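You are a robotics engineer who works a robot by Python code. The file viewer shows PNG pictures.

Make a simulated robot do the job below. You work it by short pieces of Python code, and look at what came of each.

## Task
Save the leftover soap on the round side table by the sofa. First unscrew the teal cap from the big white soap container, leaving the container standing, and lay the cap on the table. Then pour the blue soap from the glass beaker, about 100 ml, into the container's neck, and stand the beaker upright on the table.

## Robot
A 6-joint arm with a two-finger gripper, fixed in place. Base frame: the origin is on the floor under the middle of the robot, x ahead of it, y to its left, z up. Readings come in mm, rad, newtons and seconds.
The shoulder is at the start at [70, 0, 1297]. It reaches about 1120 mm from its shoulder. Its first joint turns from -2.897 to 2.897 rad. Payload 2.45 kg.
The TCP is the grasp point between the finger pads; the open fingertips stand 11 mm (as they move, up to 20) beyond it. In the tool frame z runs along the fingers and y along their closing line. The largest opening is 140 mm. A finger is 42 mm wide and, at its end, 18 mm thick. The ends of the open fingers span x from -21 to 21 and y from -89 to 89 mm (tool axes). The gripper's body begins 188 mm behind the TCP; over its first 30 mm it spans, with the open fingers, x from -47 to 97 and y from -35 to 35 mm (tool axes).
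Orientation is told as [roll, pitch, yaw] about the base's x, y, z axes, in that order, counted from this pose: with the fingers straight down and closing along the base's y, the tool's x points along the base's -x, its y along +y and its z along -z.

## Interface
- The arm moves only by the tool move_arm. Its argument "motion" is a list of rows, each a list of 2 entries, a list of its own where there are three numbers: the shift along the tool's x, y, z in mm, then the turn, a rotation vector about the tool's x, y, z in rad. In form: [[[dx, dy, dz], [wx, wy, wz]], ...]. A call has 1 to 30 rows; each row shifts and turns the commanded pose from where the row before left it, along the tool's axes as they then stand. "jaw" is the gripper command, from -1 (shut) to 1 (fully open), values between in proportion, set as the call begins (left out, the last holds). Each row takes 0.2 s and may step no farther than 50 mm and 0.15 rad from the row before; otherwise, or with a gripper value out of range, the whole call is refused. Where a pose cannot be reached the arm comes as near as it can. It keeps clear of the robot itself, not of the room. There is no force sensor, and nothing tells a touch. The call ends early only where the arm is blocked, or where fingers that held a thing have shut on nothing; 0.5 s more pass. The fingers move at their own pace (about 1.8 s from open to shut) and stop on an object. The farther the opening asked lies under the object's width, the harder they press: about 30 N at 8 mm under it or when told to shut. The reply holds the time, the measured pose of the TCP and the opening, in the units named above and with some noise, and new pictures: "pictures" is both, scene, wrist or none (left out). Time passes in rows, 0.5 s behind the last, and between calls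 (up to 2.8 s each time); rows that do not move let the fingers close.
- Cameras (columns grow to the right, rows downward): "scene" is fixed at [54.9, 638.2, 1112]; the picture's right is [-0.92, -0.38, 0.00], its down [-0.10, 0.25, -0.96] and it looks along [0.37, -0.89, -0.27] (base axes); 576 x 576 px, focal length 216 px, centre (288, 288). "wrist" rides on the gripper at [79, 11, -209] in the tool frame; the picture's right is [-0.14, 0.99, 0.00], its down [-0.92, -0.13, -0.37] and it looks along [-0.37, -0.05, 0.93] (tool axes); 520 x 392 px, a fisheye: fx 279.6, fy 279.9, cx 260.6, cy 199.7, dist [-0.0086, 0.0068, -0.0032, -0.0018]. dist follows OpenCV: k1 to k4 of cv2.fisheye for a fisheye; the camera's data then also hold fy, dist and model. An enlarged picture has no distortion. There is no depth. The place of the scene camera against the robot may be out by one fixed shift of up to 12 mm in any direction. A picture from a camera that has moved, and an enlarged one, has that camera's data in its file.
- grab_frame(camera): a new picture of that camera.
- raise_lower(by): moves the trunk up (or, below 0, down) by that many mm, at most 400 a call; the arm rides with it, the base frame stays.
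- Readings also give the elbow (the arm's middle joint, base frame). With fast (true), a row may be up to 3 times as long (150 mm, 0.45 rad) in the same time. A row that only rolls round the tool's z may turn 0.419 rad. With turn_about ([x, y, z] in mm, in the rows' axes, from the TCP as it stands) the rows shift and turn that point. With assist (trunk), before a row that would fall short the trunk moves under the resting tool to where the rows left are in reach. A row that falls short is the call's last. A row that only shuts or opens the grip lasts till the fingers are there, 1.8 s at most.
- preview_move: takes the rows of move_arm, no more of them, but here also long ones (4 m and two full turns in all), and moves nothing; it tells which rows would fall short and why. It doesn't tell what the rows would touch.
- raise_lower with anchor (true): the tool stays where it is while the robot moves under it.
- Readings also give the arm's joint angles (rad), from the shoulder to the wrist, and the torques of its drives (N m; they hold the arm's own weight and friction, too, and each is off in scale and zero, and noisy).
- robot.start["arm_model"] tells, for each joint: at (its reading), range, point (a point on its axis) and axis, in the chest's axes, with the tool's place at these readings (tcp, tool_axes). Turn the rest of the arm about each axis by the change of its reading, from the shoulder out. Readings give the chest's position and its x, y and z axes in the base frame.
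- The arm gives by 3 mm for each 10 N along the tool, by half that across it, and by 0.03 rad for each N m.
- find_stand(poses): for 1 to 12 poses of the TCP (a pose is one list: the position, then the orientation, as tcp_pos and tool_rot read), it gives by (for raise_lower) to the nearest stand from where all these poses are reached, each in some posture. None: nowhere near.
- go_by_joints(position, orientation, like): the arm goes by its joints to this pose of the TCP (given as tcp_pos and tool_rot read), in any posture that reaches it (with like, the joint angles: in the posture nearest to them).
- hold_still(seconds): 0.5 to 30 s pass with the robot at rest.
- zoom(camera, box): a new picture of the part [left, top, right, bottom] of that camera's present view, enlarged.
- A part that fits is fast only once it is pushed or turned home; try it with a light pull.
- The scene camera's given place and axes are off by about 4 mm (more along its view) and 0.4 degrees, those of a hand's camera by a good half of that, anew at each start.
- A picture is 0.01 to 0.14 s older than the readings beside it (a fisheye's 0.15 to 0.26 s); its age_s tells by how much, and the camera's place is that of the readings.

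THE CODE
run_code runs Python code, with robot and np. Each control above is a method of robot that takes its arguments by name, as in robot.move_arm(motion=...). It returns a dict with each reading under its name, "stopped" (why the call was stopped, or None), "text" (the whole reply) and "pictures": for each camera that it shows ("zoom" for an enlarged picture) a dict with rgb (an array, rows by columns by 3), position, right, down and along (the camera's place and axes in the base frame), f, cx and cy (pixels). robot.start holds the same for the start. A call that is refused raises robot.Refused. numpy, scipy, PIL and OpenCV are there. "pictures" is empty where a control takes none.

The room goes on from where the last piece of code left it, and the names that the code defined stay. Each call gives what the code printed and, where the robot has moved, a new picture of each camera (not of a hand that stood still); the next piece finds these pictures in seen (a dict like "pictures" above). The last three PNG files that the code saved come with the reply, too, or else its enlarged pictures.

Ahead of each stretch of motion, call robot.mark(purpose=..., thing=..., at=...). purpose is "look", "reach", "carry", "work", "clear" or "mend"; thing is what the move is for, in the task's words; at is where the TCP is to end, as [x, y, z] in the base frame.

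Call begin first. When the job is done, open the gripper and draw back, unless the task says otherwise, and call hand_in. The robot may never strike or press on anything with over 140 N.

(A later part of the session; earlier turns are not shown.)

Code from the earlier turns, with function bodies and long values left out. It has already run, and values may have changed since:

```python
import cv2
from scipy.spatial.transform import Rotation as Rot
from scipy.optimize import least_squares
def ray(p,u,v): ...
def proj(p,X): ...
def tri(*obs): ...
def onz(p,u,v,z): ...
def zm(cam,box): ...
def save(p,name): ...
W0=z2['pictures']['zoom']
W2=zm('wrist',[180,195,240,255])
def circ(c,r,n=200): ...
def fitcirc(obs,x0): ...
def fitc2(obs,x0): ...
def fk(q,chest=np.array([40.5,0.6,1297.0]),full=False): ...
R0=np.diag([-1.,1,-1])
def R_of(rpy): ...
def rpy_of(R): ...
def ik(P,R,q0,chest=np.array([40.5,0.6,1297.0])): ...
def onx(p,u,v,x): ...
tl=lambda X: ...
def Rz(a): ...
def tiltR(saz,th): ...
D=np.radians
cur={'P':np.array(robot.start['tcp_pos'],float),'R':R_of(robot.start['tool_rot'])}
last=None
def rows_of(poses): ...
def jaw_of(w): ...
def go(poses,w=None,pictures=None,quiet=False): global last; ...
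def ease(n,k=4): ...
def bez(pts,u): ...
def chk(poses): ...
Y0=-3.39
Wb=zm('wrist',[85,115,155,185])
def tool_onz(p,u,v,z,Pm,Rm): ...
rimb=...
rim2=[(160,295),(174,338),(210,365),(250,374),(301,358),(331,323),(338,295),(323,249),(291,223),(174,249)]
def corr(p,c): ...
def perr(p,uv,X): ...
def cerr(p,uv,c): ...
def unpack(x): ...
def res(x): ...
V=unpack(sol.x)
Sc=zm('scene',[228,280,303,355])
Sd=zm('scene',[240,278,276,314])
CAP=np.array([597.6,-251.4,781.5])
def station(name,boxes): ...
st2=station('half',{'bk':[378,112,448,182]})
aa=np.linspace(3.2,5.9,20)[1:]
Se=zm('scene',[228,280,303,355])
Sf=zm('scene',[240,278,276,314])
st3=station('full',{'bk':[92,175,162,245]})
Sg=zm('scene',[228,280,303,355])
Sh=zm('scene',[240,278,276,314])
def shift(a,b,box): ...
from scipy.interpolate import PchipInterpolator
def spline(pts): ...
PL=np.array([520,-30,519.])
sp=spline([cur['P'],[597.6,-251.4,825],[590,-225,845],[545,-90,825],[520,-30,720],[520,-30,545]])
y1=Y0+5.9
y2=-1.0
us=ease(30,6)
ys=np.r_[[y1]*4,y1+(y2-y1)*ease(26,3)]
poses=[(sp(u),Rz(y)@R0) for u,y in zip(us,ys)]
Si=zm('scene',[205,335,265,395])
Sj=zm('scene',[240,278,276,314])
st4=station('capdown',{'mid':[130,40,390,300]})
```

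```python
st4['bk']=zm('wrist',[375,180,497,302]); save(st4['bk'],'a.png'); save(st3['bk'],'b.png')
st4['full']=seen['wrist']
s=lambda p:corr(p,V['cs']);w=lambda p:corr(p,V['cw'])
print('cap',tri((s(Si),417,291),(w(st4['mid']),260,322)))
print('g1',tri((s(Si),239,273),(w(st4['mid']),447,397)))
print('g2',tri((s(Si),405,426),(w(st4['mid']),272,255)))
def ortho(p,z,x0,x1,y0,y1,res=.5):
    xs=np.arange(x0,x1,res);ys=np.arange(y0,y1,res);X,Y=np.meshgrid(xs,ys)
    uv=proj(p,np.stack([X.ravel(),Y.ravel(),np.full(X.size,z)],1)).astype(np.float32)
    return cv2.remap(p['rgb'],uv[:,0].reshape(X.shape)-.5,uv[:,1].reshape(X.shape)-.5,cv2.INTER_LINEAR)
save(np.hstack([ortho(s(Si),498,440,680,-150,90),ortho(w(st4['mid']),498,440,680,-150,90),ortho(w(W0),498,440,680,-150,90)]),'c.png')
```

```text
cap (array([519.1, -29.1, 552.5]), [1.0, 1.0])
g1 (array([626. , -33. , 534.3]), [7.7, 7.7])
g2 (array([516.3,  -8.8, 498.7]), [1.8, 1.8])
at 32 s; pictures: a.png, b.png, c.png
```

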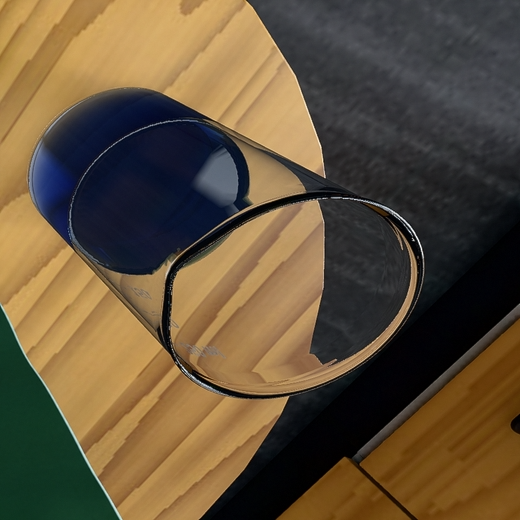

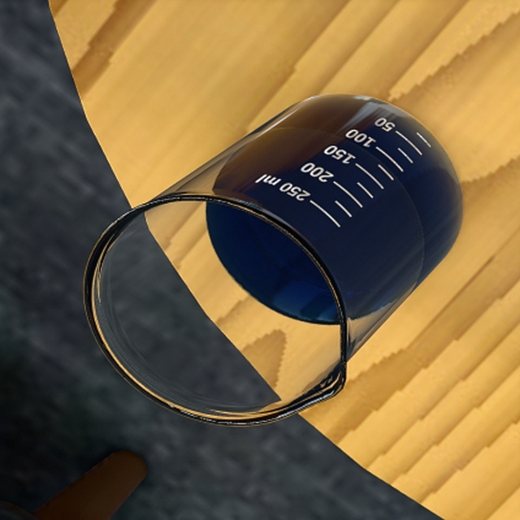

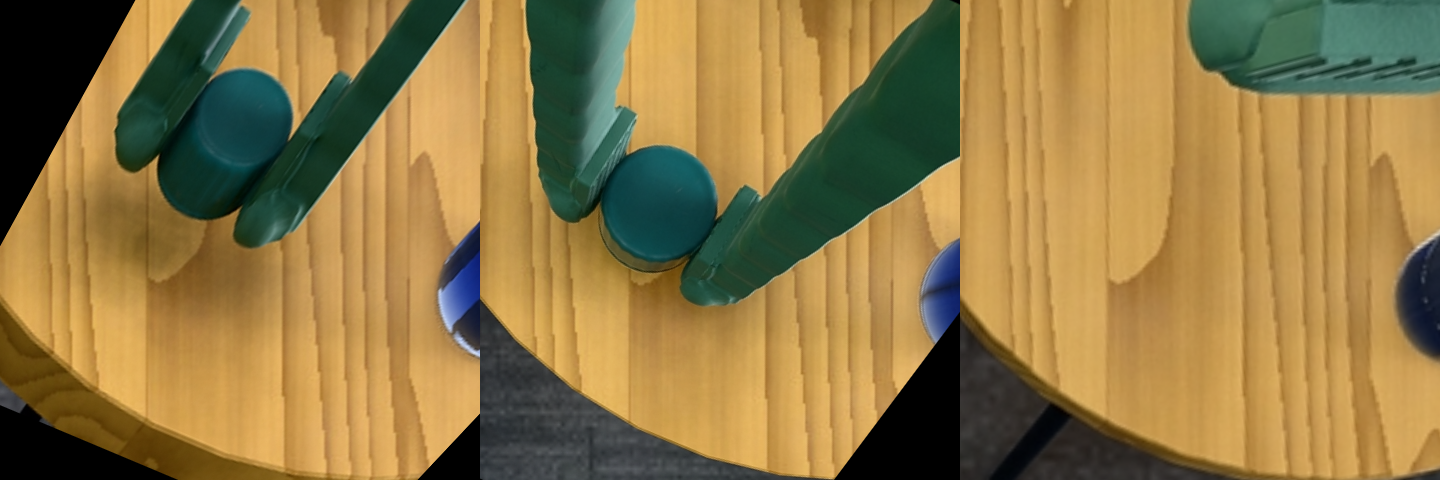

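```python
PL=np.array([526,-30,517.5])
A=cur['P'].copy()
robot.mark(purpose='carry',thing='teal cap',at=PL.tolist())
r=go([(bez([A,[526,-30,532],PL],u),Rz(y2)@R0) for u in (.2,.5,.75,.92,1)])
Si2=zm('scene',[228,352,268,392]); save(Si2,'a.png')
rim4=[(162,325),(168,352),(195,381),(225,395),(260,398),(310,391),(360,367),(400,329),(421,290),(425,260),(415,229),(390,208),(350,195),(310,192)]
rim3=[(83,290),(92,250),(125,213),(175,196),(225,198),(280,220),(320,262),(343,310),(250,426),(190,420),(135,389),(97,342)]
rimh=[(186,320),(193,362),(225,397),(280,412),(340,401),(395,363),(428,312),(439,260),(428,218),(395,184),(200,262)]
print(fitc2([(w(st4['bk']),rim4),(w(st3['bk']),rim3),(w(st2['bk']),rimh),(w(Wb),rimb),(w(W2),rim2)],[690,0,594,35]))
print('spout',tri((w(st4['bk']),175,260),(w(st3['bk']),343,389),(w(st2['bk']),272,177),(w(Wb),290,401),(w(W2),222,209)))
```

```text
t 33.3 stopped None tcp [523.1, -32.2, 520.7] err [-2.9 -2.2  3.2] roterr deg [-0.1  -0.27  0.06] grip 46.6
  q [0.068, 1.649, 0.0, 1.489, 0.784, 0.0, 0.145] tau [-0.04, -33.41, 1.92, -1.11, -0.07, -0.62, -0.15]
(array([685.2,   2.2, 597.2,  35.4]), array([-1.1, -1.4, -1.6, -0.7, -0.2,  1.3,  1.9,  1.5,  1.2,  0.9,  0.6, -0.3, -0.6,  0.2,  0.4,  0.1, -0.1, -0.1,  0.3,  0.7, -0.5, -0.4, -0. ,  0.9,  0.8,
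        0.5,  0.9, -2.2, -6.8, -9.9, -8.8, -5.3, -1.3,  2.7,  5.4,  7.6,  5.1,  1.1,  2.4,  3.5,  3.9,  3.3,  2.7,  1.5, -0.1, -1.8, -5.3, -3.9, -2.7, -0.7,
       -0.1,  2.6,  2.8,  2.5,  0.5, -0.5, -0.3, -0.1, -0.7, -2. ]))
spout (array([647. ,  -1.2, 594.1]), [2.6, 0.2, 7.4, 3.3, 3.1])
at 33 s; pictures: scene, wrist, a.png
```

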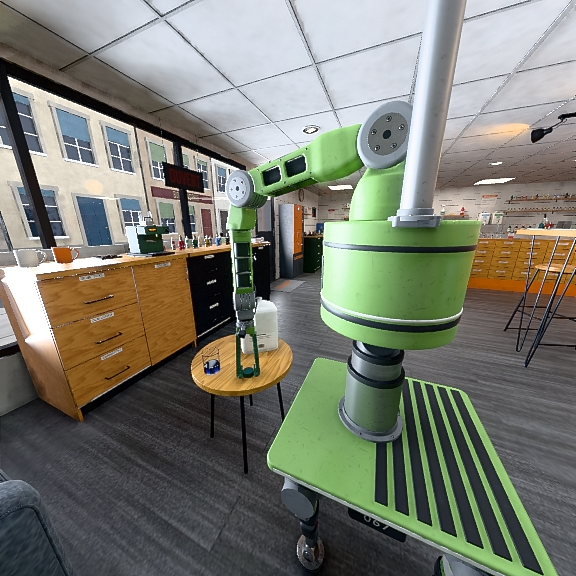

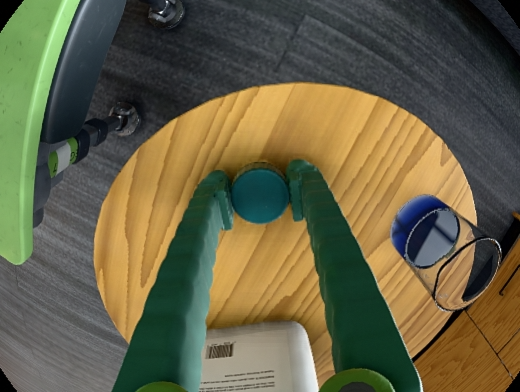

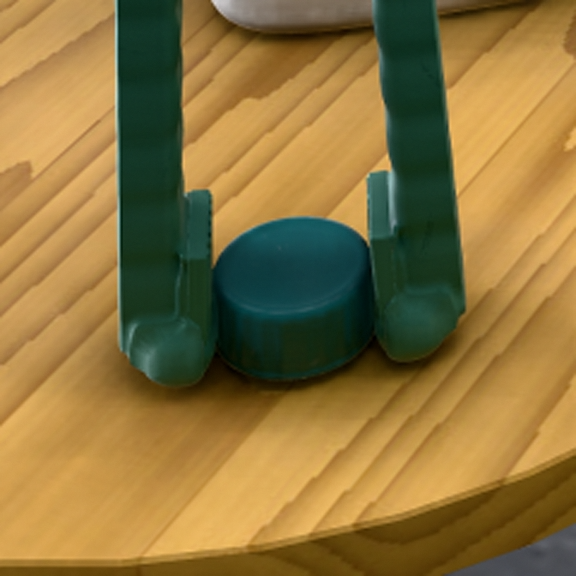

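```python
print(fitc2([(w(st4['bk']),rim4),(w(st3['bk']),rim3),(w(Wb),rimb),(w(W2),rim2)],[690,0,594,35]))
robot.mark(purpose='clear',thing='teal cap',at=[526,-30,560])
r=go([(PL+[0,0,2],Rz(y2)@R0)]*3,w=72)
sp=spline([cur['P'],[528,-30,560],[560,-23,625],[630,-10,650],[688,0,640]])
y3=-2.96
us=ease(17,3);ys=np.r_[[y2]*3,y2+(y3-y2)*ease(14,1)]
poses=[(sp(u),Rz(y)@R0) for u,y in zip(us,ys)]
print(np.array([np.r_[p,y] for (p,_),y in zip(poses,ys)]))
chk(poses)
robot.mark(purpose='reach',thing='glass beaker',at=[688,0,565])
r=go(poses,w=112)
st5=station('above',{'bk':[170,95,350,275]}); save(st5['bk'],'a.png')
Sk=zm('scene',[182,320,240,378]); save(Sk,'b.png')
Sj=zm('scene',[240,278,276,314]); save(Sj,'c.png')
```

```text
(array([687.4,   1.9, 596.6,  35.4]), array([ 0. , -0.6, -1.4, -0.9, -0.9,  0.3,  0.7,  0.3,  0.2,  0.3,  0.3, -0. ,  0.1,  1.3, -0.8, -1.7, -2.2, -2.2, -1.4, -0.2, -0.4,  0.6,  2.2,  2.5,  1.5,
        0.2,  0.1,  0.7,  1.4,  1.7,  1.4,  1.5,  1.1,  0.4, -0.5, -3.1, -2.1, -1.8, -0.8,  0.1,  1.7,  1.3,  0.7, -1.1, -1.3, -0.4,  0.8,  0.9, -0.8]))
t 34.3 stopped None tcp [527.1, -30.7, 520.4] err [ 1.1 -0.7  0.9] roterr deg [ 0.42 -0.34 -0.  ] grip 71.8
  q [0.072, 1.651, 0.0, 1.478, 0.766, 0.009, 0.161] tau [0.26, -33.77, 1.97, -1.34, 0.03, -0.3, -0.24]
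[[526.05 -30.   525.2   -1.  ]
 [526.4  -30.   536.47  -1.  ]
 [527.42 -30.   552.89  -1.  ]
 [529.37 -29.82 568.97  -1.14]
 [534.55 -28.72 585.95  -1.28]
 [542.33 -26.93 602.37  -1.42]
 [551.68 -24.79 616.39  -1.56]
 [561.62 -22.67 626.28  -1.7 ]
 [574.18 -20.21 634.2   -1.84]
 [589.68 -17.3  641.32  -1.98]
 [606.66 -14.2  646.78  -2.12]
 [623.61 -11.14 649.72  -2.26]
 [639.54  -8.31 649.79  -2.4 ]
 [655.51  -5.52 648.37  -2.54]
 [671.67  -2.75 645.24  -2.68]
 [682.54  -0.91 642.    -2.82]
 [688.    -0.   640.    -2.96]]
n 17 max step 18.255801602901418 0.14000000000000062
every row is in reach
t 37.3 stopped stopped in row 9: the arm was blocked; the commanded pose is now the measured one tcp [551.7, -28.4, 605.3] err [-136.3  -28.4  -34.7] roterr deg [-0.62 -2.07 81.51] grip 111.7
  q [0.068, 1.489, 0.0, 1.611, 0.922, 0.019, 0.548] tau [0.05, -34.98, 1.68, -1.37, 0.01, -0.35, -0.26]
t: 37.3
tcp_pos: [551.7, -28.4, 605.3]
tool_rot: [0.032, 0.013, -1.537]
grip_width: 111.7
joint angles: [0.068, 1.489, 0.0, 1.611, 0.922, 0.019, 0.548]
joint torques: [0.05, -34.98, 1.68, -1.37, 0.01, -0.35, -0.26]
elbow: [486.8, -25.6, 1305.7]
joints allow a turn about the tool's z of: [4.014, -4.189]
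trunk travel left (down, up): [-121.0, 109.0]
chest position: [37.8, 0.8, 1311.7]
chest axes: [[1.0, 0.0, 0.0012], [0.0, 1.0, -0.0002], [-0.0012, 0.0002, 1.0]]
stopped in row 9: the arm was blocked; the commanded pose is now the measured one
at 37 s; pictures: scene, wrist, a.png, b.png, c.png
```

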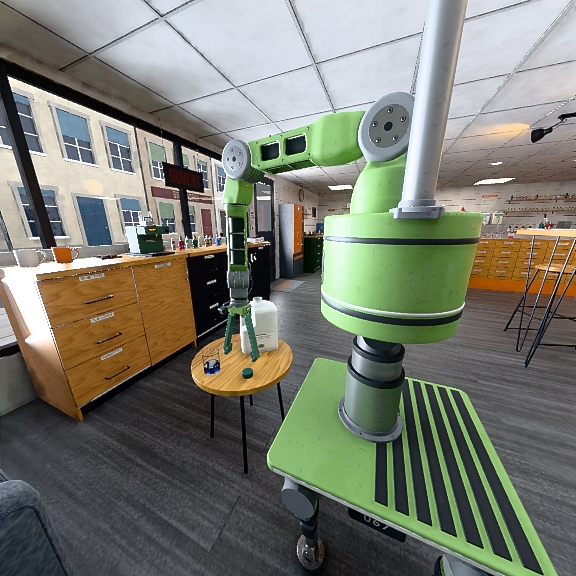

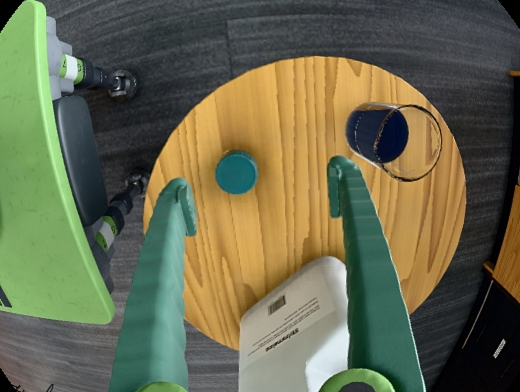

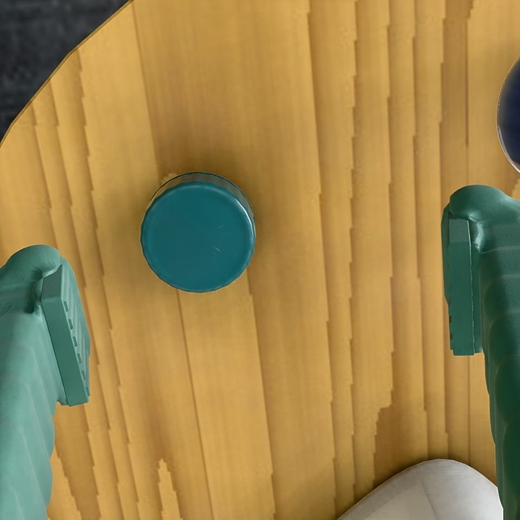

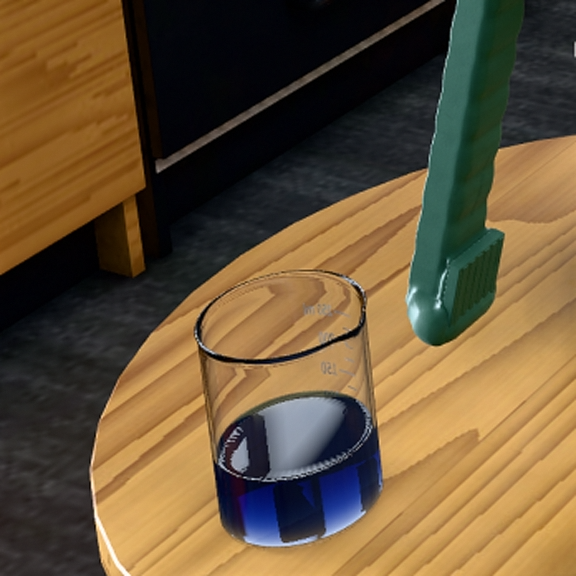

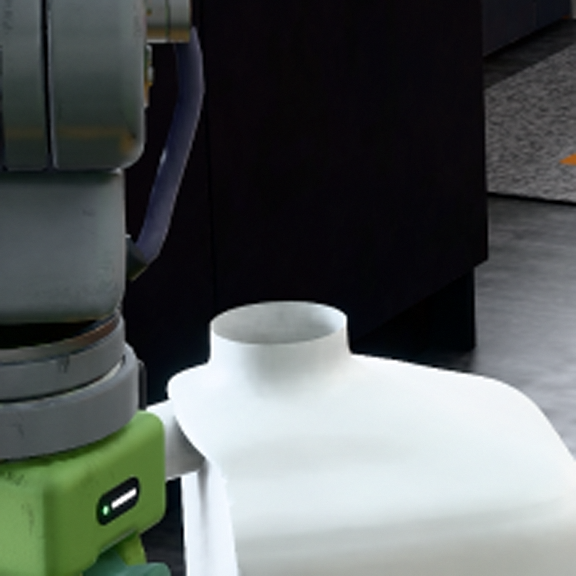

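```python
def sync():
    cur['P']=np.array(last['tcp_pos'],float);cur['R']=R_of(last['tool_rot'])
sync()
st5['bk2']=zm('wrist',[340,88,450,198])
NECKPIC=Sj
ch=np.array(last['chest position']);qa=np.array(last['joint angles'])
off=cur['P']-fk(qa,ch)[0];print(off)
T=np.array([688,1,640.]);qb,e=ik(T-off,Rz(y3)@R0,[0,1.5,0,1.1,0,.5,2.9],ch);print(qb,e)
sp=spline([cur['P'],[575,-24,640],[630,-10,658],T])
poses=[];q=qa.copy()
for u in ease(14,2):
    q[4]=qa[4]*(1-np.clip((u-.08)/.7,0,1));q[5]=qa[5]+(qb[5]-qa[5])*u**.8
    q[6]=(qa[4]+qa[6])*(1-u)+qb[6]*u-q[4]
    def f(x):
        qq=q.copy();qq[[0,1,3]]=x;return fk(qq,ch)[0]+off-sp(u)
    q[[0,1,3]]=least_squares(f,q[[0,1,3]]).x
    R=Rot.from_matrix(fk(q,ch)[1]).as_matrix();poses.append((sp(u),R));print(sp(u),q,np.degrees(rpy_of(R)))
poses[-1]=(T,Rz(y3)@R0)
chk(poses)
```

```text
[ 1.19 -1.25  1.4 ]
[-0.    1.53  0.    1.16 -0.    0.45  2.96] 6.406775024946789e-13
[554.38 -28.02 611.77] [0.08 1.48 0.   1.61 0.92 0.05 0.61] [  1.43   2.25 -92.2 ]
[560.67 -26.91 623.83] [0.1  1.45 0.   1.61 0.88 0.09 0.77] [  0.58   4.22 -99.71]
[568.04 -25.44 633.86] [0.11 1.43 0.   1.61 0.77 0.13 0.98] [  -0.58    5.31 -106.71]
[576.35 -23.71 640.88] [0.11 1.42 0.   1.59 0.67 0.17 1.2 ] [  -1.82    5.72 -113.35]
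[586.37 -21.28 646.45] [0.11 1.42 0.   1.56 0.57 0.2  1.42] [  -2.87    5.54 -119.61]
[598.   -18.17 651.43] [0.1  1.41 0.   1.53 0.47 0.23 1.63] [  -3.56    4.9  -125.52]
[610.46 -14.82 655.32] [0.08 1.41 0.   1.49 0.37 0.26 1.85] [  -3.83    3.89 -131.19]
[622.96 -11.62 657.6 ] [0.06 1.42 0.   1.45 0.27 0.29 2.06] [  -3.6     2.65 -136.74]
[634.84  -8.95 657.88] [0.04 1.43 0.   1.41 0.17 0.32 2.28] [  -2.86    1.28 -142.27]
[646.58  -6.51 656.55] [0.02 1.44 0.   1.36 0.06 0.35 2.5 ] [  -1.52    0.02 -147.81]
[658.36  -4.18 653.74] [0.01 1.46 0.   1.31 0.   0.38 2.68] [  -0.3    -0.6  -153.65]
[670.19  -2.   649.41] [0.   1.49 0.   1.26 0.   0.41 2.79] [  -0.16   -0.42 -160.02]
[682.05   0.04 643.53] [-0.    1.52  0.    1.2   0.    0.43  2.9 ] [  -0.04   -0.16 -166.4 ]
[688.   1. 640.] [-0.    1.53  0.    1.16  0.    0.45  2.96] [  -0.     0.  -169.6]
n 14 max step 13.644790984306423 0.13550819161770095
every row is in reach
at 37 s; pictures: scene, wrist, 084_zoom.png
```

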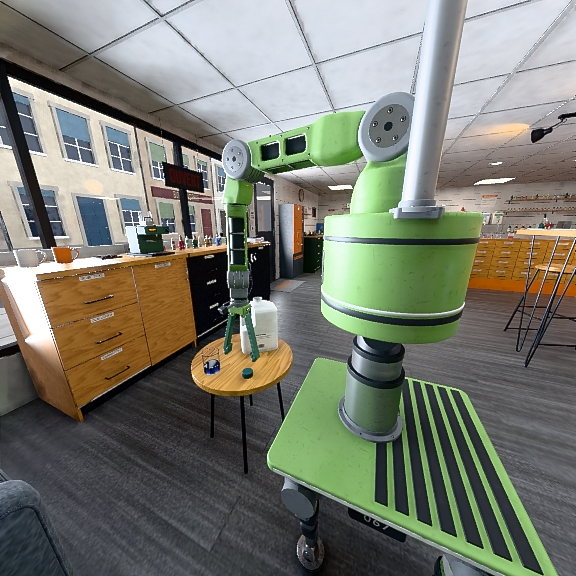

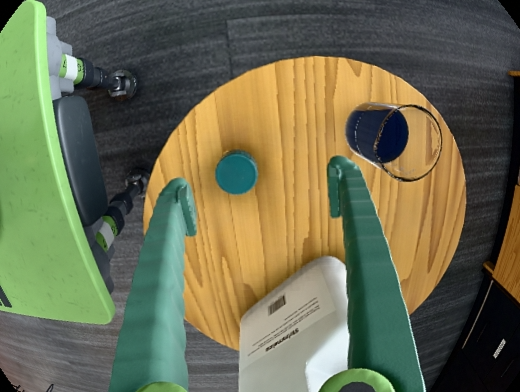

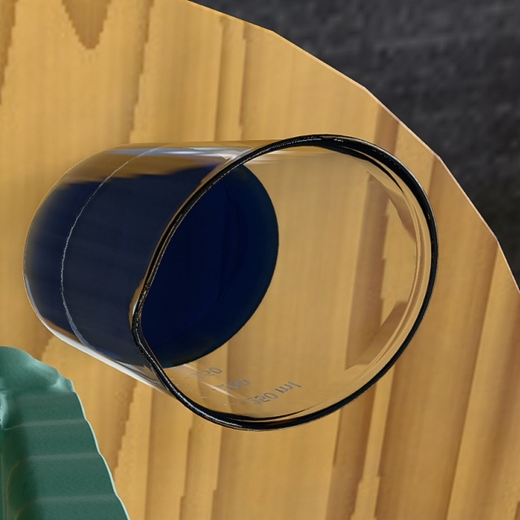

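```python
robot.mark(purpose='reach',thing='glass beaker',at=[688,1,565])
r=go(poses)
if r['stopped']: sync()
print(r['text'])
st6=station('above',{'bk':[170,95,350,275]}); save(st6['bk'],'a.png')
Sk=zm('scene',[182,320,240,378]); save(Sk,'b.png')
```

```text
t 40.5 stopped None tcp [686.3, 0.9, 638.3] err [-1.7 -0.1 -1.7] roterr deg [ 0.11  0.37 -0.06] grip 111.7
  q [0.0, 1.534, 0.0, 1.159, 0.002, 0.456, 2.96] tau [-0.01, -39.88, 1.82, -3.79, -0.07, -0.39, -0.16]
t: 40.5
tcp_pos: [686.3, 0.9, 638.3]
tool_rot: [-0.003, -0.006, -2.961]
grip_width: 111.7
joint angles: [0.0, 1.534, 0.0, 1.159, 0.002, 0.456, 2.96]
joint torques: [-0.01, -39.88, 1.82, -3.79, -0.07, -0.39, -0.16]
elbow: [486.4, 1.1, 1282.9]
joints allow a turn about the tool's z of: [0.0, -5.934]
trunk travel left (down, up): [-121.0, 109.0]
chest position: [37.8, 0.8, 1311.7]
chest axes: [[1.0, 0.0, 0.0012], [0.0, 1.0, -0.0003], [-0.0012, 0.0003, 1.0]]
at 40 s; pictures: scene, wrist, a.png, b.png
```

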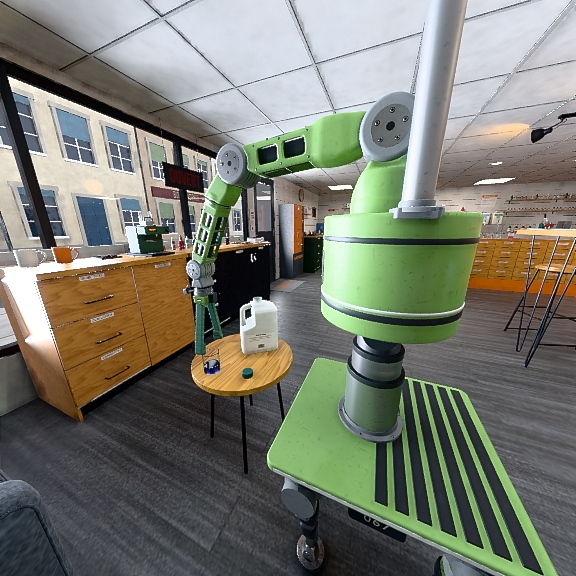

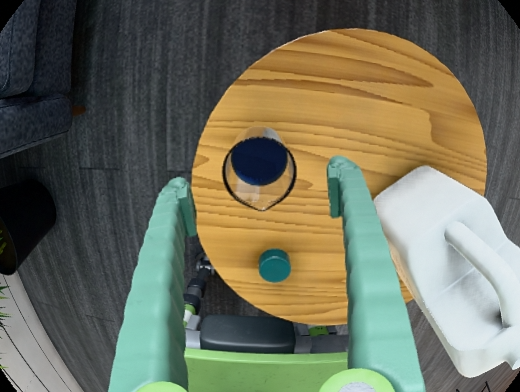

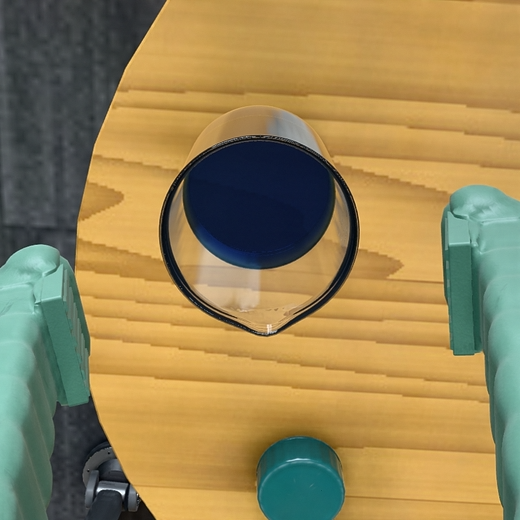

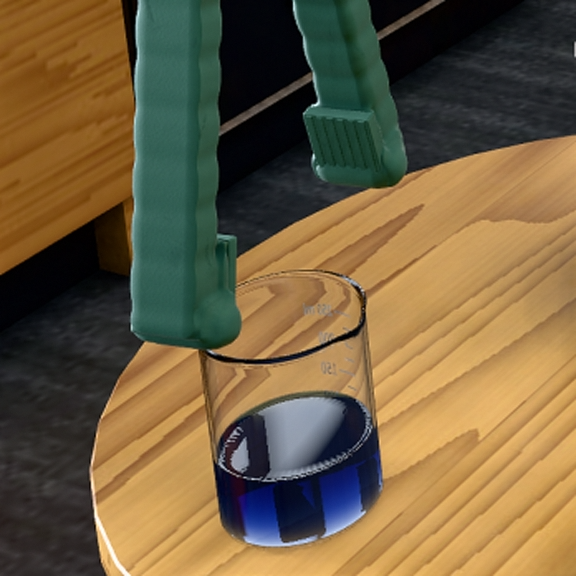

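```python
rim6=[(159,228),(168,188),(195,156),(225,140),(258,135),(295,142),(330,163),(352,196),(360,235),(353,268),(335,295),(165,264),(185,297)]
for z in (592,596,600):
    X=np.array([onz(w(st6['bk']),u,v,z)[:2] for u,v in rim6]);rr=least_squares(lambda x:np.hypot(*(X-x[:2]).T)-x[2],[690,0,35]);spt=onz(w(st6['bk']),268,336,z-1)
    print(z,rr.x,spt,np.degrees(np.arctan2(*(spt[:2]-rr.x[:2])[::-1])))
rimS=[(194,335),(215,300),(255,277),(305,268),(345,275),(367,298),(275,361),(235,364),(206,354)]
rim5=[(438,245),(425,190),(390,152),(330,134),(270,143),(215,175),(175,220),(430,300),(395,365),(340,411),(265,431),(210,422)]
print(fitc2([(w(st6['bk']),rim6),(s(Sk),rimS)],[690,0,594,35]))
print(fitc2([(w(st6['bk']),rim6),(w(st5['bk2']),rim5),(w(st4['bk']),rim4)],[690,0,594,35]))
for t in ([15.3,50.7,-27],[-15.3,50.7,-27],[-15.3,-50.7,-27]):
    print(t,proj(s(Sk),st6['P']+st6['R']@np.array(t)))
print('neck',[onz(s(NECKPIC),278,322,z) for z in (770,772,774)], 'cap then',onz(s(Sf),273,265,790.3))
```

```text
592 [688.75   0.64  35.89] [649.48  -4.37 591.  ] -172.73349723794385
596 [689.94   0.7   35.33] [651.28  -4.23 595.  ] -172.7340312422131
600 [691.14   0.76  34.76] [653.09  -4.1  599.  ] -172.73458239648298
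(array([689.2,   0.8, 593.9,  36.1]), array([-0.7, -0.1, -0.1, -0.2, -0.4, -0.6, -0.3, -0.5, -0.2, -0.1, -0.5, -0.8, -0.6, -0.3, -0.9,  1.5,  1.7,  0.2, -0.4,  0.5,  1.9,  0.9]))
(array([689.8,   1.3, 595.1,  35.6]), array([-0.9, -0.4, -0.4, -0.4, -0.5, -0.4,  0.1,  0.1,  0.6,  0.7,  0.4, -0.9, -0.5,  0.1,  0.2,  0. , -0.3, -0.2, -0.2, -0.3,  0.3,  0.8,  0.8,  0.1,  0.1,
        0.4, -0.4, -1.4, -1.1, -1.1,  0.1,  0.4,  0.1,  0.2,  0.4,  0.6,  0.3,  0.6,  1.9]))
[15.3, 50.7, -27] [[302.53 110.75]]
[-15.3, 50.7, -27] [[364.34 117.18]]
[-15.3, -50.7, -27] [[233.12 231.61]]
neck [array([ 599. , -255.7,  770. ]), array([ 595.83, -250.53,  772.  ]), array([ 592.67, -245.35,  774.  ])] cap then [ 596.99 -250.91  790.3 ]
at 40 s; pictures: none, as the robot has not moved
```

```python
BK=np.array([690.2,0.9,560.]);y3=-2.97
A=cur['P'].copy()
robot.mark(purpose='reach',thing='glass beaker',at=BK.tolist())
r=go([(bez([A,[BK[0],BK[1],620],BK],u),Rz(y3)@R0) for u in ease(7,2)],w=92)
if not r['stopped']:
    r=go([(BK,Rz(y3)@R0)],w=0)
st7=station('grasp',{'bk':[170,105,350,285]}); save(st7['bk'],'a.png')
Sl=zm('scene',[182,325,240,383]); save(Sl,'b.png')
```

```text
t 42.2 stopped None tcp [689.0, 1.3, 557.9] err [-1.2  0.4 -2.1] roterr deg [ 0.09  0.48 -0.12] grip 91.5
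  q [-0.002, 1.763, 0.0, 0.869, 0.002, 0.517, 2.971] tau [0.07, -39.84, 1.72, -4.53, -0.05, -0.36, -0.18]
t 43.6 stopped None tcp [689.0, 1.1, 558.2] err [-1.2  0.2 -1.8] roterr deg [0.01 0.29 0.06] grip 76.1
  q [-0.002, 1.761, 0.0, 0.874, -0.002, 0.511, 2.972] tau [0.34, -39.77, 1.84, -4.91, 0.04, -0.21, -0.24]
at 44 s; pictures: scene, wrist, a.png, b.png
```

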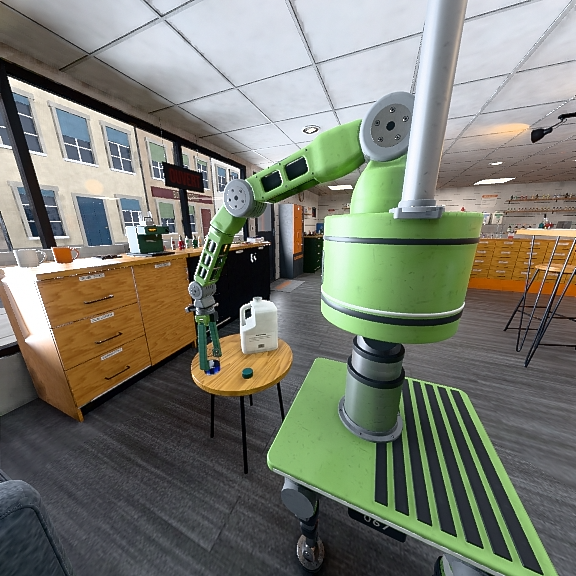

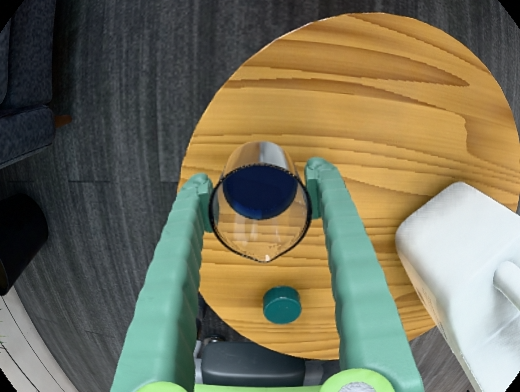

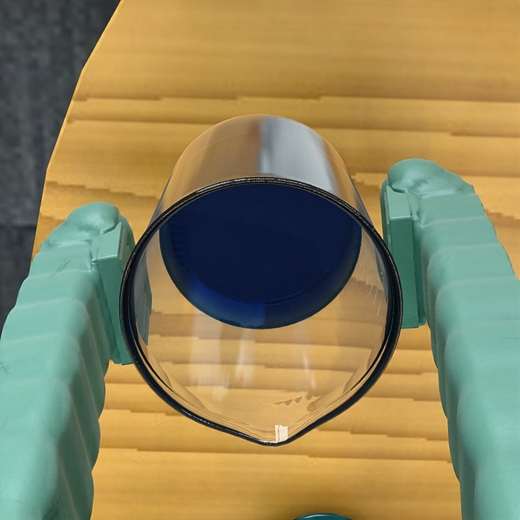

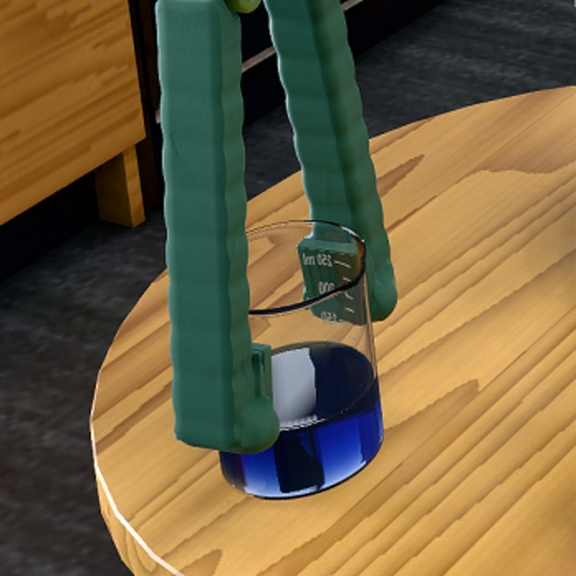

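```python
rim7=[(119,305),(128,263),(155,219),(200,189),(255,176),(310,184),(360,211),(392,255),(403,305),(396,352),(372,390),(127,352),(155,393)]
Pg,Rg=st7['P'],st7['R']
for z in (-39,-37,-35):
    X=np.array([tool_onz(w(st7['bk']),u,v,z,Pg,Rg)[:2] for u,v in rim7]);rr=least_squares(lambda x:np.hypot(*(X-x[:2]).T)-x[2],[0,0,35]);spt=tool_onz(w(st7['bk']),276,445,z+.5,Pg,Rg)
    print(z,rr.x,spt,np.degrees(np.arctan2(*(spt[:2]-rr.x[:2])[::-1])))
LIP=tool_onz(w(st7['bk']),276,445,-36.5,Pg,Rg)
Rbt=Rz(D(187.3)).T@Rz(y3)@R0
NECK=np.array([597.2,-251.3,772.]);SAZ=D(213);SV=np.array([np.cos(SAZ),np.sin(SAZ),0]);LV=np.cross([0,0,1],SV)
def bpose(lip,th,saz=SAZ):
    R=tiltR(saz,D(th))@Rz(saz)@Rbt;return (np.array(lip)-R@LIP,R)
ang=np.linspace(0,2*np.pi,72,endpoint=False)
BP=np.array([[35.5*np.cos(a),35.5*np.sin(a),z] for a in ang for z in np.linspace(-37,59,49)]+[[x,y,z] for x in(-21,21) for y in(-60,-38,38,60) for z in np.linspace(-188,20,20)]+[[x,y,z] for x in(-47,97) for y in(-45,0,45) for z in (-188,-220,-260)])
def clear(P,R):
    X=P+BP@R.T-NECK;rad=np.hypot(X[:,0],X[:,1])
    d1=np.hypot(np.maximum(rad-22,0),np.maximum(X[:,2],0))
    Y=X@Rz(D(42));d2=np.linalg.norm(np.maximum(np.c_[abs(Y[:,0])-105,abs(Y[:,1])-60,Y[:,2]+14+.15*np.maximum(abs(Y[:,0])-22,0)],0),axis=1)
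    return min(d1.min(),d2.min())
lip0=cur['P']+cur['R']@LIP;print(lip0)
sp=spline([lip0,lip0+[0,0,60],lip0+[0,-15,180],[640,-120,868],NECK-25*SV+[0,0,70],NECK-8*SV+[0,0,34]])
us=ease(44,7);q=np.array(last['joint angles']);poses=[]
thf=PchipInterpolator([0,.5,.8,1],[0,0,27,52]);azf=PchipInterpolator([0,.1,.6,1],[187.3,187.3,213,213])
for u in us:
    P,R=bpose(sp(u),float(thf(u)),D(float(azf(u))));poses.append((P,R));q,e=ik(P,R,q,ch)
    print(sp(u).round(),round(float(thf(u))),np.degrees(q).round(),round(clear(P,R)))
```

```text
-39 [ 0.89 -0.88 35.17] [-37.35  -2.3  -38.5 ] -177.86788852740807
-37 [-0.02 -0.99 35.59] [-38.72  -2.43 -36.5 ] -177.86823719356642
-35 [-0.94 -1.11 36.01] [-40.08  -2.56 -34.5 ] -177.8685779036022
[651.64  -3.31 596.5 ]
[652.  -3. 598.] 0 [ -0. 100.   0.  51.  -0.  29. 170.] 87
[652.  -3. 602.] 0 [ -0.  99.   0.  52.  -0.  29. 170.] 87
[652.  -3. 607.] 0 [ -0.  99.   0.  53.  -0.  28. 170.] 87
[652.  -3. 615.] 0 [ -0.  97.   0.  55.  -0.  28. 170.] 87
[652.  -3. 624.] 0 [ -0.  96.   0.  57.  -0.  27. 170.] 87
[652.  -3. 634.] 0 [ -0.  94.   0.  59.  -0.  27. 170.] 87
[652.  -3. 647.] 0 [ -0.  92.   0.  61.  -0.  27. 170.] 87
[652.  -3. 660.] 0 [ -0.  90.   0.  63.  -0.  26. 170.] 87
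[652.  -4. 673.] 0 [ -0.  88.   0.  65.  -0.  26. 169.] 88
[652.  -4. 686.] 0 [ -0.  87.   0.  67.  -0.  26. 168.] 88
[652.  -5. 699.] 0 [ -0.  85.   0.  69.  -0.  26. 167.] 88
[652.  -7. 713.] 0 [  0.  83.   0.  71.  -0.  26. 165.] 89
[652.  -8. 726.] 0 [  0.  81.   0.  73.  -0.  26. 164.] 89
[652. -10. 738.] 0 [  0.  79.   0.  74.  -0.  26. 162.] 89
[652. -13. 751.] 0 [  0.  78.   0.  76.  -0.  26. 160.] 90
[652. -15. 762.] 0 [  0.  76.   0.  77.  -0.  26. 158.] 90
[652. -18. 773.] 0 [  0.  75.   0.  79.  -0.  27. 155.] 90
[652. -21. 784.] 0 [  1.  73.   0.  80.  -0.  27. 153.] 90
[651. -26. 795.] 0 [  1.  72.   0.  81.  -0.  27. 151.] 89
[651. -33. 806.] 0 [  2.  71.   0.  82.  -0.  27. 149.] 87
[650. -41. 817.] 0 [  2.  69.   0.  83.  -0.  28. 146.] 85
[649. -51. 828.] 0 [  3.  68.   0.  84.  -0.  28. 144.] 80
[647. -61. 839.] 0 [  4.  66.   0.  86.   0.  28. 142.] 71
[646. -72. 848.] 1 [  5.  65.   0.  87.   2.  27. 138.] 64
[645. -84. 856.] 3 [  7.  63.   0.  89.   5.  25. 134.] 58
[643. -96. 862.] 5 [  9.  62.   0.  91.   9.  23. 128.] 54
[ 642. -107.  866.] 8 [ 11.  61.   0.  94.  15.  21. 120.] 52
[ 640. -118.  868.] 10 [ 13.  60.   0.  96.  24.  19. 110.] 50
[ 639. -130.  868.] 13 [15. 59.  0. 97. 35. 17. 96.] 47
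[ 637. -143.  867.] 17 [17. 59.  0. 99. 49. 17. 80.] 44
[ 635. -157.  865.] 20 [ 20.  59.   0. 100.  62.  18.  65.] 40
[ 633. -172.  863.] 23 [ 23.  60.   0. 101.  72.  20.  53.] 36
[ 631. -186.  861.] 26 [ 26.  60.   0. 101.  78.  22.  44.] 33
[ 629. -200.  858.] 29 [ 28.  61.   0. 101.  83.  25.  37.] 30
[ 626. -213.  854.] 32 [ 31.  62.   0. 101.  86.  28.  32.] 28
[ 624. -224.  850.] 35 [ 34.  63.   0. 100.  88.  32.  27.] 27
[ 621. -233.  846.] 38 [ 36.  65.   0. 100.  91.  35.  23.] 25
[ 618. -238.  841.] 41 [ 38.  66.   0. 100.  92.  39.  19.] 24
[ 614. -242.  834.] 44 [40. 68.  0. 99. 94. 42. 16.] 20
[ 611. -244.  826.] 47 [41. 70.  0. 98. 95. 45. 14.] 14
[ 608. -246.  818.] 49 [42. 72.  0. 97. 95. 47. 12.] 9
[ 606. -246.  812.] 50 [43. 73.  0. 97. 95. 49. 10.] 5
[ 605. -247.  808.] 51 [44. 74.  0. 96. 95. 50. 10.] 2
[ 604. -247.  806.] 52 [44. 75.  0. 96. 96. 50.  9.] 1
at 44 s; pictures: none, as the robot has not moved
```

```python
Sm=zm('scene',[234,285,282,333]); save(Sm,'a.png')
print('base edge',onz(s(Sg),160,571,500),onz(s(Sg),362,541,500))
im=Sm['rgb'].astype(int).min(2)
CAZ=D(42);ca=np.array([np.cos(CAZ),np.sin(CAZ),0]);cn=np.cross([0,0,1],ca)
for u in range(70,520,18):
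    col=np.where(im[120:,u]>175)[0]
    if len(col):
        v=col[0]+120;o,d=ray(s(Sm),u,v);X=o+d*((NECK-o)@cn)/(d@cn);print(u,v,round((X-NECK)@ca),round(X[2]-772))
```

```text
base edge [ 608.8  -168.11  500.  ] [ 503.29 -250.75  500.  ]
88 268 80 -39
106 251 73 -33
124 241 65 -29
142 234 58 -27
160 228 50 -25
178 222 43 -24
196 217 35 -22
214 192 27 -12
232 157 19 2
250 149 12 5
268 197 5 -17
286 143 -3 6
304 145 -11 4
322 148 -18 2
340 182 -25 -14
358 185 -33 -16
376 188 -41 -18
394 192 -48 -21
412 194 -56 -23
430 198 -64 -26
448 202 -72 -28
466 212 -80 -34
484 200 -88 -29
502 191 -96 -26
at 44 s; pictures: a.png
```

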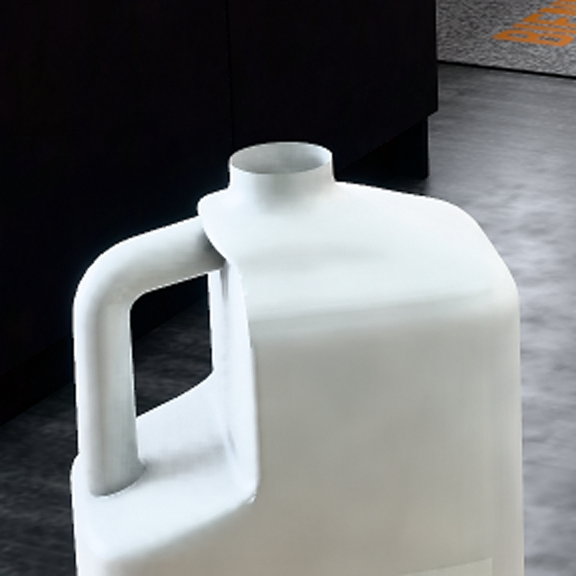

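```python
SAZ=D(221);SV=np.array([np.cos(SAZ),np.sin(SAZ),0]);LV=np.cross([0,0,1],SV)
def bpose(lip,th,saz=None):
    saz=SAZ if saz is None else saz
    R=tiltR(saz,D(th))@Rz(saz)@Rbt;return (np.array(lip)-R@LIP,R)
from scipy.spatial import cKDTree
xs=np.arange(-92,89,2.);zs=np.interp(xs,[-92,-72,-25,27,35,58,73,80,88],[-45,-28,-14,-14,-22,-27,-33,-39,-55])
CP=[NECK+ca*x+cn*y+[0,0,z-dz] for x,z in zip(xs,zs) for y in np.arange(-60,61,4) for dz in (0,20,40,80,120)]+[NECK+[22*np.cos(a),22*np.sin(a),0] for a in ang]
tree=cKDTree(CP)
def clear(P,R): return tree.query(P+BP@R.T)[0].min()
sp=spline([lip0,lip0+[0,0,60],lip0+[0,-15,180],[640,-130,880],NECK-22*SV+[0,0,80],NECK-8*SV+[0,0,36]])
thf=PchipInterpolator([0,.55,.87,1],[0,0,30,52]);azf=PchipInterpolator([0,.1,.6,1],[187.3,187.3,221,221])
# even out the pace over way and tilt
uu=np.linspace(0,1,400);cost=np.r_[0,np.cumsum(np.hypot(np.linalg.norm(np.diff(sp(uu),axis=0),axis=1)/20,np.diff(thf(uu))/2.6))]
us=np.interp(ease(42,5),cost/cost[-1],uu);q=np.array(last['joint angles']);poses=[]
for u in us:
    P,R=bpose(sp(u),float(thf(u)),D(float(azf(u))));poses.append((P,R));q,e=ik(P,R,q,ch)
    print(sp(u).round(),round(float(thf(u))),np.degrees(q).round(),round(clear(P,R)))
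for th,h in [(56,22),(60,14),(65,11),(70,9),(80,8),(90,8),(100,8),(110,8)]:
    P,R=bpose(NECK-6*SV+[0,0,h],th);q,e=ik(P,R,q,ch);print(th,h,np.degrees(q).round(),round(e,2),round(clear(P,R),1))
chk(poses[:30])
```

```text
[652.  -3. 600.] 0 [ -0. 100.   0.  52.  -0.  29. 170.] 103
[652.  -3. 608.] 0 [ -0.  98.   0.  53.  -0.  28. 170.] 103
[652.  -3. 620.] 0 [ -0.  96.   0.  56.  -0.  28. 170.] 103
[652.  -3. 636.] 0 [ -0.  94.   0.  59.  -0.  27. 170.] 103
[652.  -3. 656.] 0 [ -0.  91.   0.  63.  -0.  26. 170.] 104
[652.  -4. 675.] 0 [ -0.  88.   0.  66.  -0.  26. 169.] 104
[652.  -5. 695.] 0 [ -0.  85.   0.  69.  -0.  26. 167.] 105
[652.  -7. 715.] 0 [ -0.  83.   0.  72.  -0.  26. 164.] 106
[652. -10. 734.] 0 [  0.  80.   0.  74.  -0.  26. 161.] 108
[652. -13. 754.] 0 [  0.  77.   0.  76.  -0.  26. 157.] 109
[652. -17. 773.] 0 [  0.  75.   0.  79.  -0.  27. 152.] 111
[651. -24. 792.] 0 [  1.  72.   0.  81.  -0.  27. 147.] 113
[651. -34. 809.] 0 [  1.  70.   0.  83.  -0.  27. 143.] 113
[650. -45. 825.] 0 [  2.  68.   0.  84.  -0.  28. 139.] 103
[648. -58. 840.] 0 [  3.  66.   0.  86.  -0.  28. 136.] 95
[647. -73. 853.] 0 [  5.  64.   0.  87.  -0.  29. 133.] 88
[645. -88. 865.] 0 [  6.  63.   0.  88.   1.  29. 130.] 81
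[ 644. -103.  873.] 2 [  8.  62.   0.  90.   3.  28. 126.] 76
[ 642. -115.  878.] 4 [ 10.  60.   0.  91.   6.  26. 121.] 73
[ 641. -126.  880.] 6 [ 12.  60.   0.  93.  11.  25. 115.] 71
[ 639. -136.  880.] 8 [ 14.  59.   0.  94.  17.  23. 108.] 69
[ 637. -146.  879.] 10 [ 15.  59.   0.  95.  23.  22. 100.] 66
[ 636. -157.  878.] 12 [17. 59.  0. 96. 30. 22. 92.] 63
[ 634. -167.  877.] 14 [19. 59.  0. 96. 37. 21. 83.] 60
[ 632. -177.  875.] 17 [21. 59.  0. 97. 43. 22. 75.] 56
[ 629. -187.  873.] 19 [23. 59.  0. 97. 50. 22. 67.] 53
[ 627. -196.  871.] 21 [25. 60.  0. 98. 55. 24. 60.] 50
[ 625. -205.  868.] 23 [27. 60.  0. 98. 60. 25. 53.] 47
[ 623. -214.  866.] 26 [29. 61.  0. 98. 64. 27. 47.] 44
[ 620. -222.  862.] 28 [31. 61.  0. 98. 68. 29. 42.] 42
[ 618. -228.  859.] 30 [33. 62.  0. 98. 71. 31. 38.] 40
[ 616. -234.  855.] 33 [34. 63.  0. 97. 74. 33. 34.] 38
[ 614. -237.  852.] 35 [36. 64.  0. 97. 76. 35. 30.] 37
[ 612. -239.  848.] 38 [37. 65.  0. 97. 78. 38. 27.] 35
[ 611. -241.  843.] 40 [39. 67.  0. 96. 80. 40. 24.] 33
[ 609. -243.  836.] 42 [40. 68.  0. 96. 81. 42. 21.] 30
[ 607. -244.  829.] 45 [41. 70.  0. 95. 82. 45. 19.] 27
[ 606. -245.  822.] 47 [42. 72.  0. 94. 83. 47. 17.] 23
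[ 605. -246.  817.] 49 [43. 73.  0. 93. 84. 49. 16.] 21
[ 604. -246.  812.] 51 [44. 74.  0. 92. 84. 51. 15.] 19
[ 604. -246.  809.] 52 [44. 75.  0. 92. 84. 52. 15.] 18
[ 603. -246.  808.] 52 [44. 75.  0. 91. 84. 52. 14.] 18
56 22 [46. 79.  0. 88. 84. 56. 13.] 0.0 11.6
60 14 [48. 82.  0. 85. 84. 60. 12.] 0.0 7.5
65 11 [49. 85.  0. 82. 84. 66. 11.] 0.0 6.6
70 9 [50. 89.  0. 79. 84. 71. 11.] 0.0 6.4
80 8 [52. 96.  0. 71. 84. 81. 11.] 0.0 8.5
90 8 [ 54. 103.   0.  61.  86.  91.  13.] 0.0 11.3
100 8 [ 54. 113.   0.  47.  89. 101.  18.] 0.0 14.0
110 8 [ 53. 128.   0.  21.  97. 109.  31.] 0.0 15.3
n 30 max step 19.74976128491382 0.0772865647165282
every row is in reach
at 44 s; pictures: scene, wrist
```

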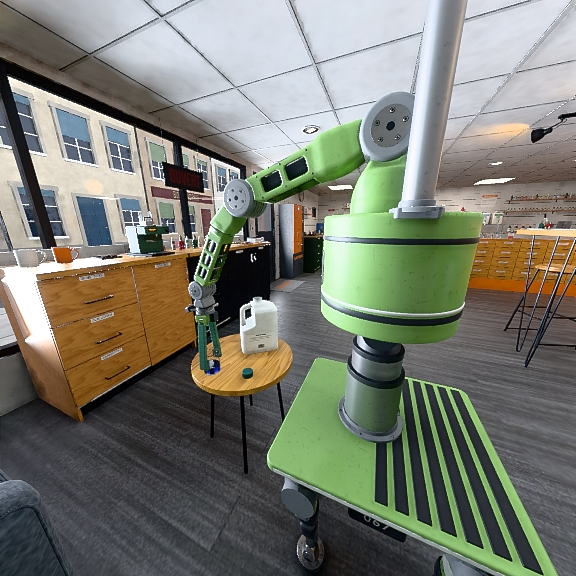

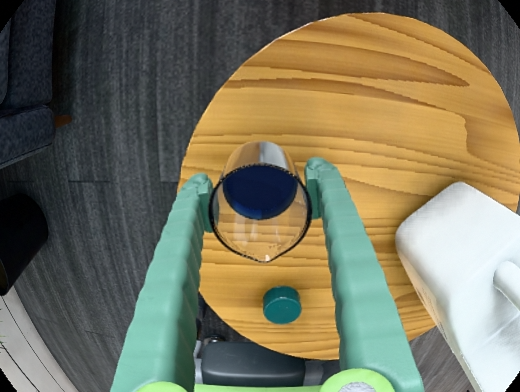

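```python
SAZ=D(214);SV=np.array([np.cos(SAZ),np.sin(SAZ),0]);LV=np.cross([0,0,1],SV)
sp=spline([lip0,lip0+[0,0,60],lip0+[0,-15,180],[640,-130,880],NECK-22*SV+[0,0,80],NECK-8*SV+[0,0,36]])
azf=PchipInterpolator([0,.1,.6,.75,1],[187.3,187.3,220,220,214])
carry=[bpose(sp(u),float(thf(u)),D(float(azf(u)))) for u in us]
robot.mark(purpose='carry',thing='glass beaker',at=carry[-1][0].tolist())
r=go(carry[:30])
if r['stopped']: sync()
st8=station('carry',{'bk':[170,105,350,285]}); save(np.hstack([st7['bk']['rgb'],st8['bk']['rgb']]),'a.png')
Sn=zm('scene',[215,245,290,320]); save(Sn,'b.png')
```

```text
t 50.1 stopped None tcp [662.4, -191.9, 847.1] err [ 0.04  0.65 -1.17] roterr deg [-0.24 -0.08  0.06] grip 76.1
  q [0.539, 1.072, 0.0, 1.716, 1.232, 0.482, 0.728] tau [0.43, -38.36, 2.1, -3.48, 0.17, 0.34, -0.17]
at 50 s; pictures: scene, wrist, a.png, b.png
```

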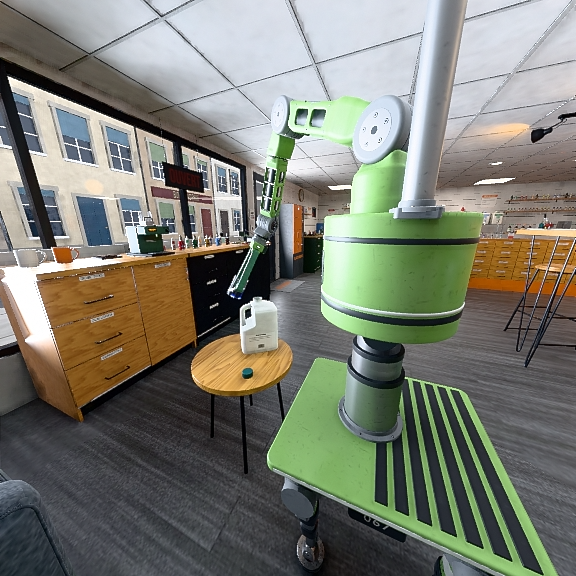

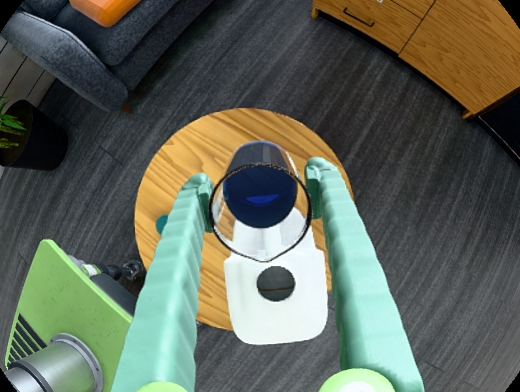

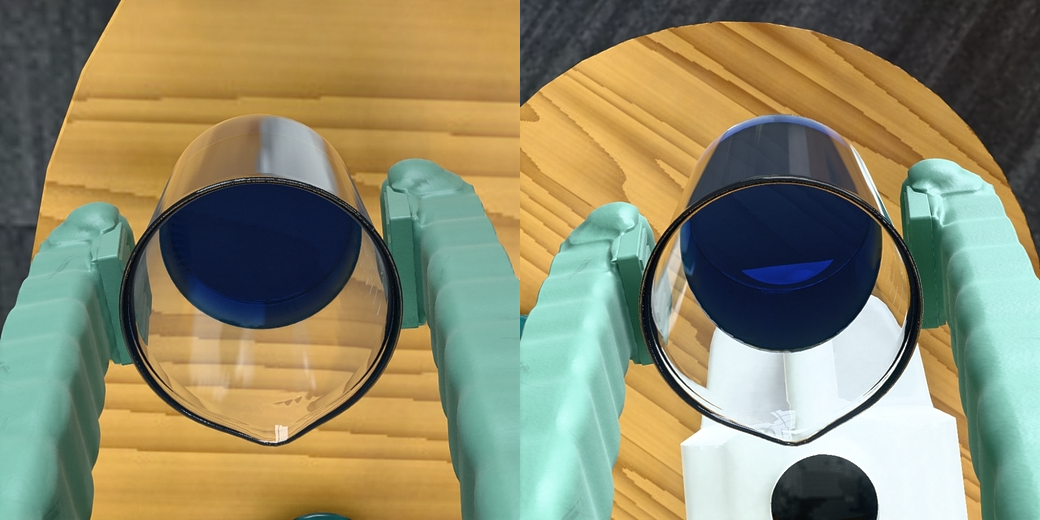

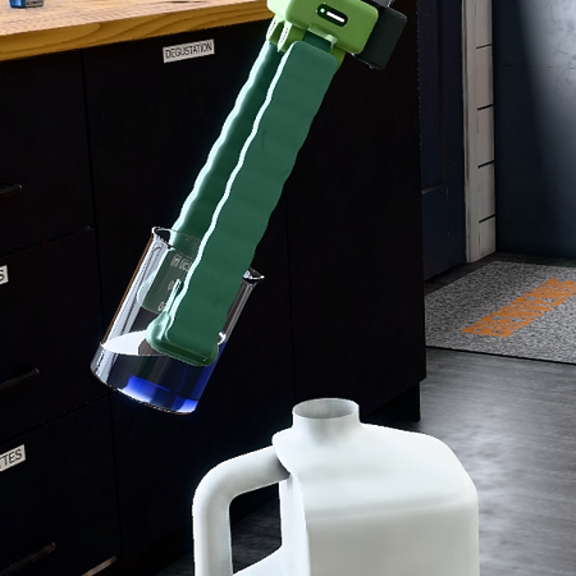

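```python
st8['nk']=zm('wrist',[235,235,315,315]); save(st8['nk'],'c.png')
print('pred neck',proj(w(st8['nk']),NECK),'lip in scene',proj(s(Sn),st8['P']+st8['R']@LIP))
r=go(carry[30:])
if r['stopped']: sync()
def look(name):
    st=station(name,{'bk':[165,125,365,325]});st['sc']=zm('scene',[228,270,276,318])
    a=np.zeros((576,520,3),np.uint8);a[:520]=st['bk']['rgb']
    save(np.hstack([a,st['sc']['rgb']]),name+'.png')
    L=st['P']+st['R']@LIP;d=L-NECK
    print(name,'lip fwd,lat,up',np.array([d@SV,d@LV,d[2]]),'pred wrist lip/neck',proj(w(st['bk']),[L,NECK]).ravel(),'scene',proj(s(st['sc']),[L,NECK]).ravel()+[520,0,520,0])
    return st
st9=look('t52')
```

```text
pred neck [[263.73 307.74]] lip in scene [[261.01 279.66]]
t 52.9 stopped None tcp [648.0, -217.3, 815.0] err [ 0.12  0.69 -1.09] roterr deg [-0.4   0.07  0.09] grip 76.1
  q [0.77, 1.3, 0.0, 1.674, 1.646, 0.88, 0.164] tau [0.02, -37.65, 1.84, -2.37, 0.23, 1.42, -0.24]
t52 lip fwd,lat,up [-8.45 -0.38 35.17] pred wrist lip/neck [261.54 327.83 268.96 382.  ] scene [846.56 256.82 870.77 336.7 ]
at 53 s; pictures: scene, wrist, c.png, t52.png
```

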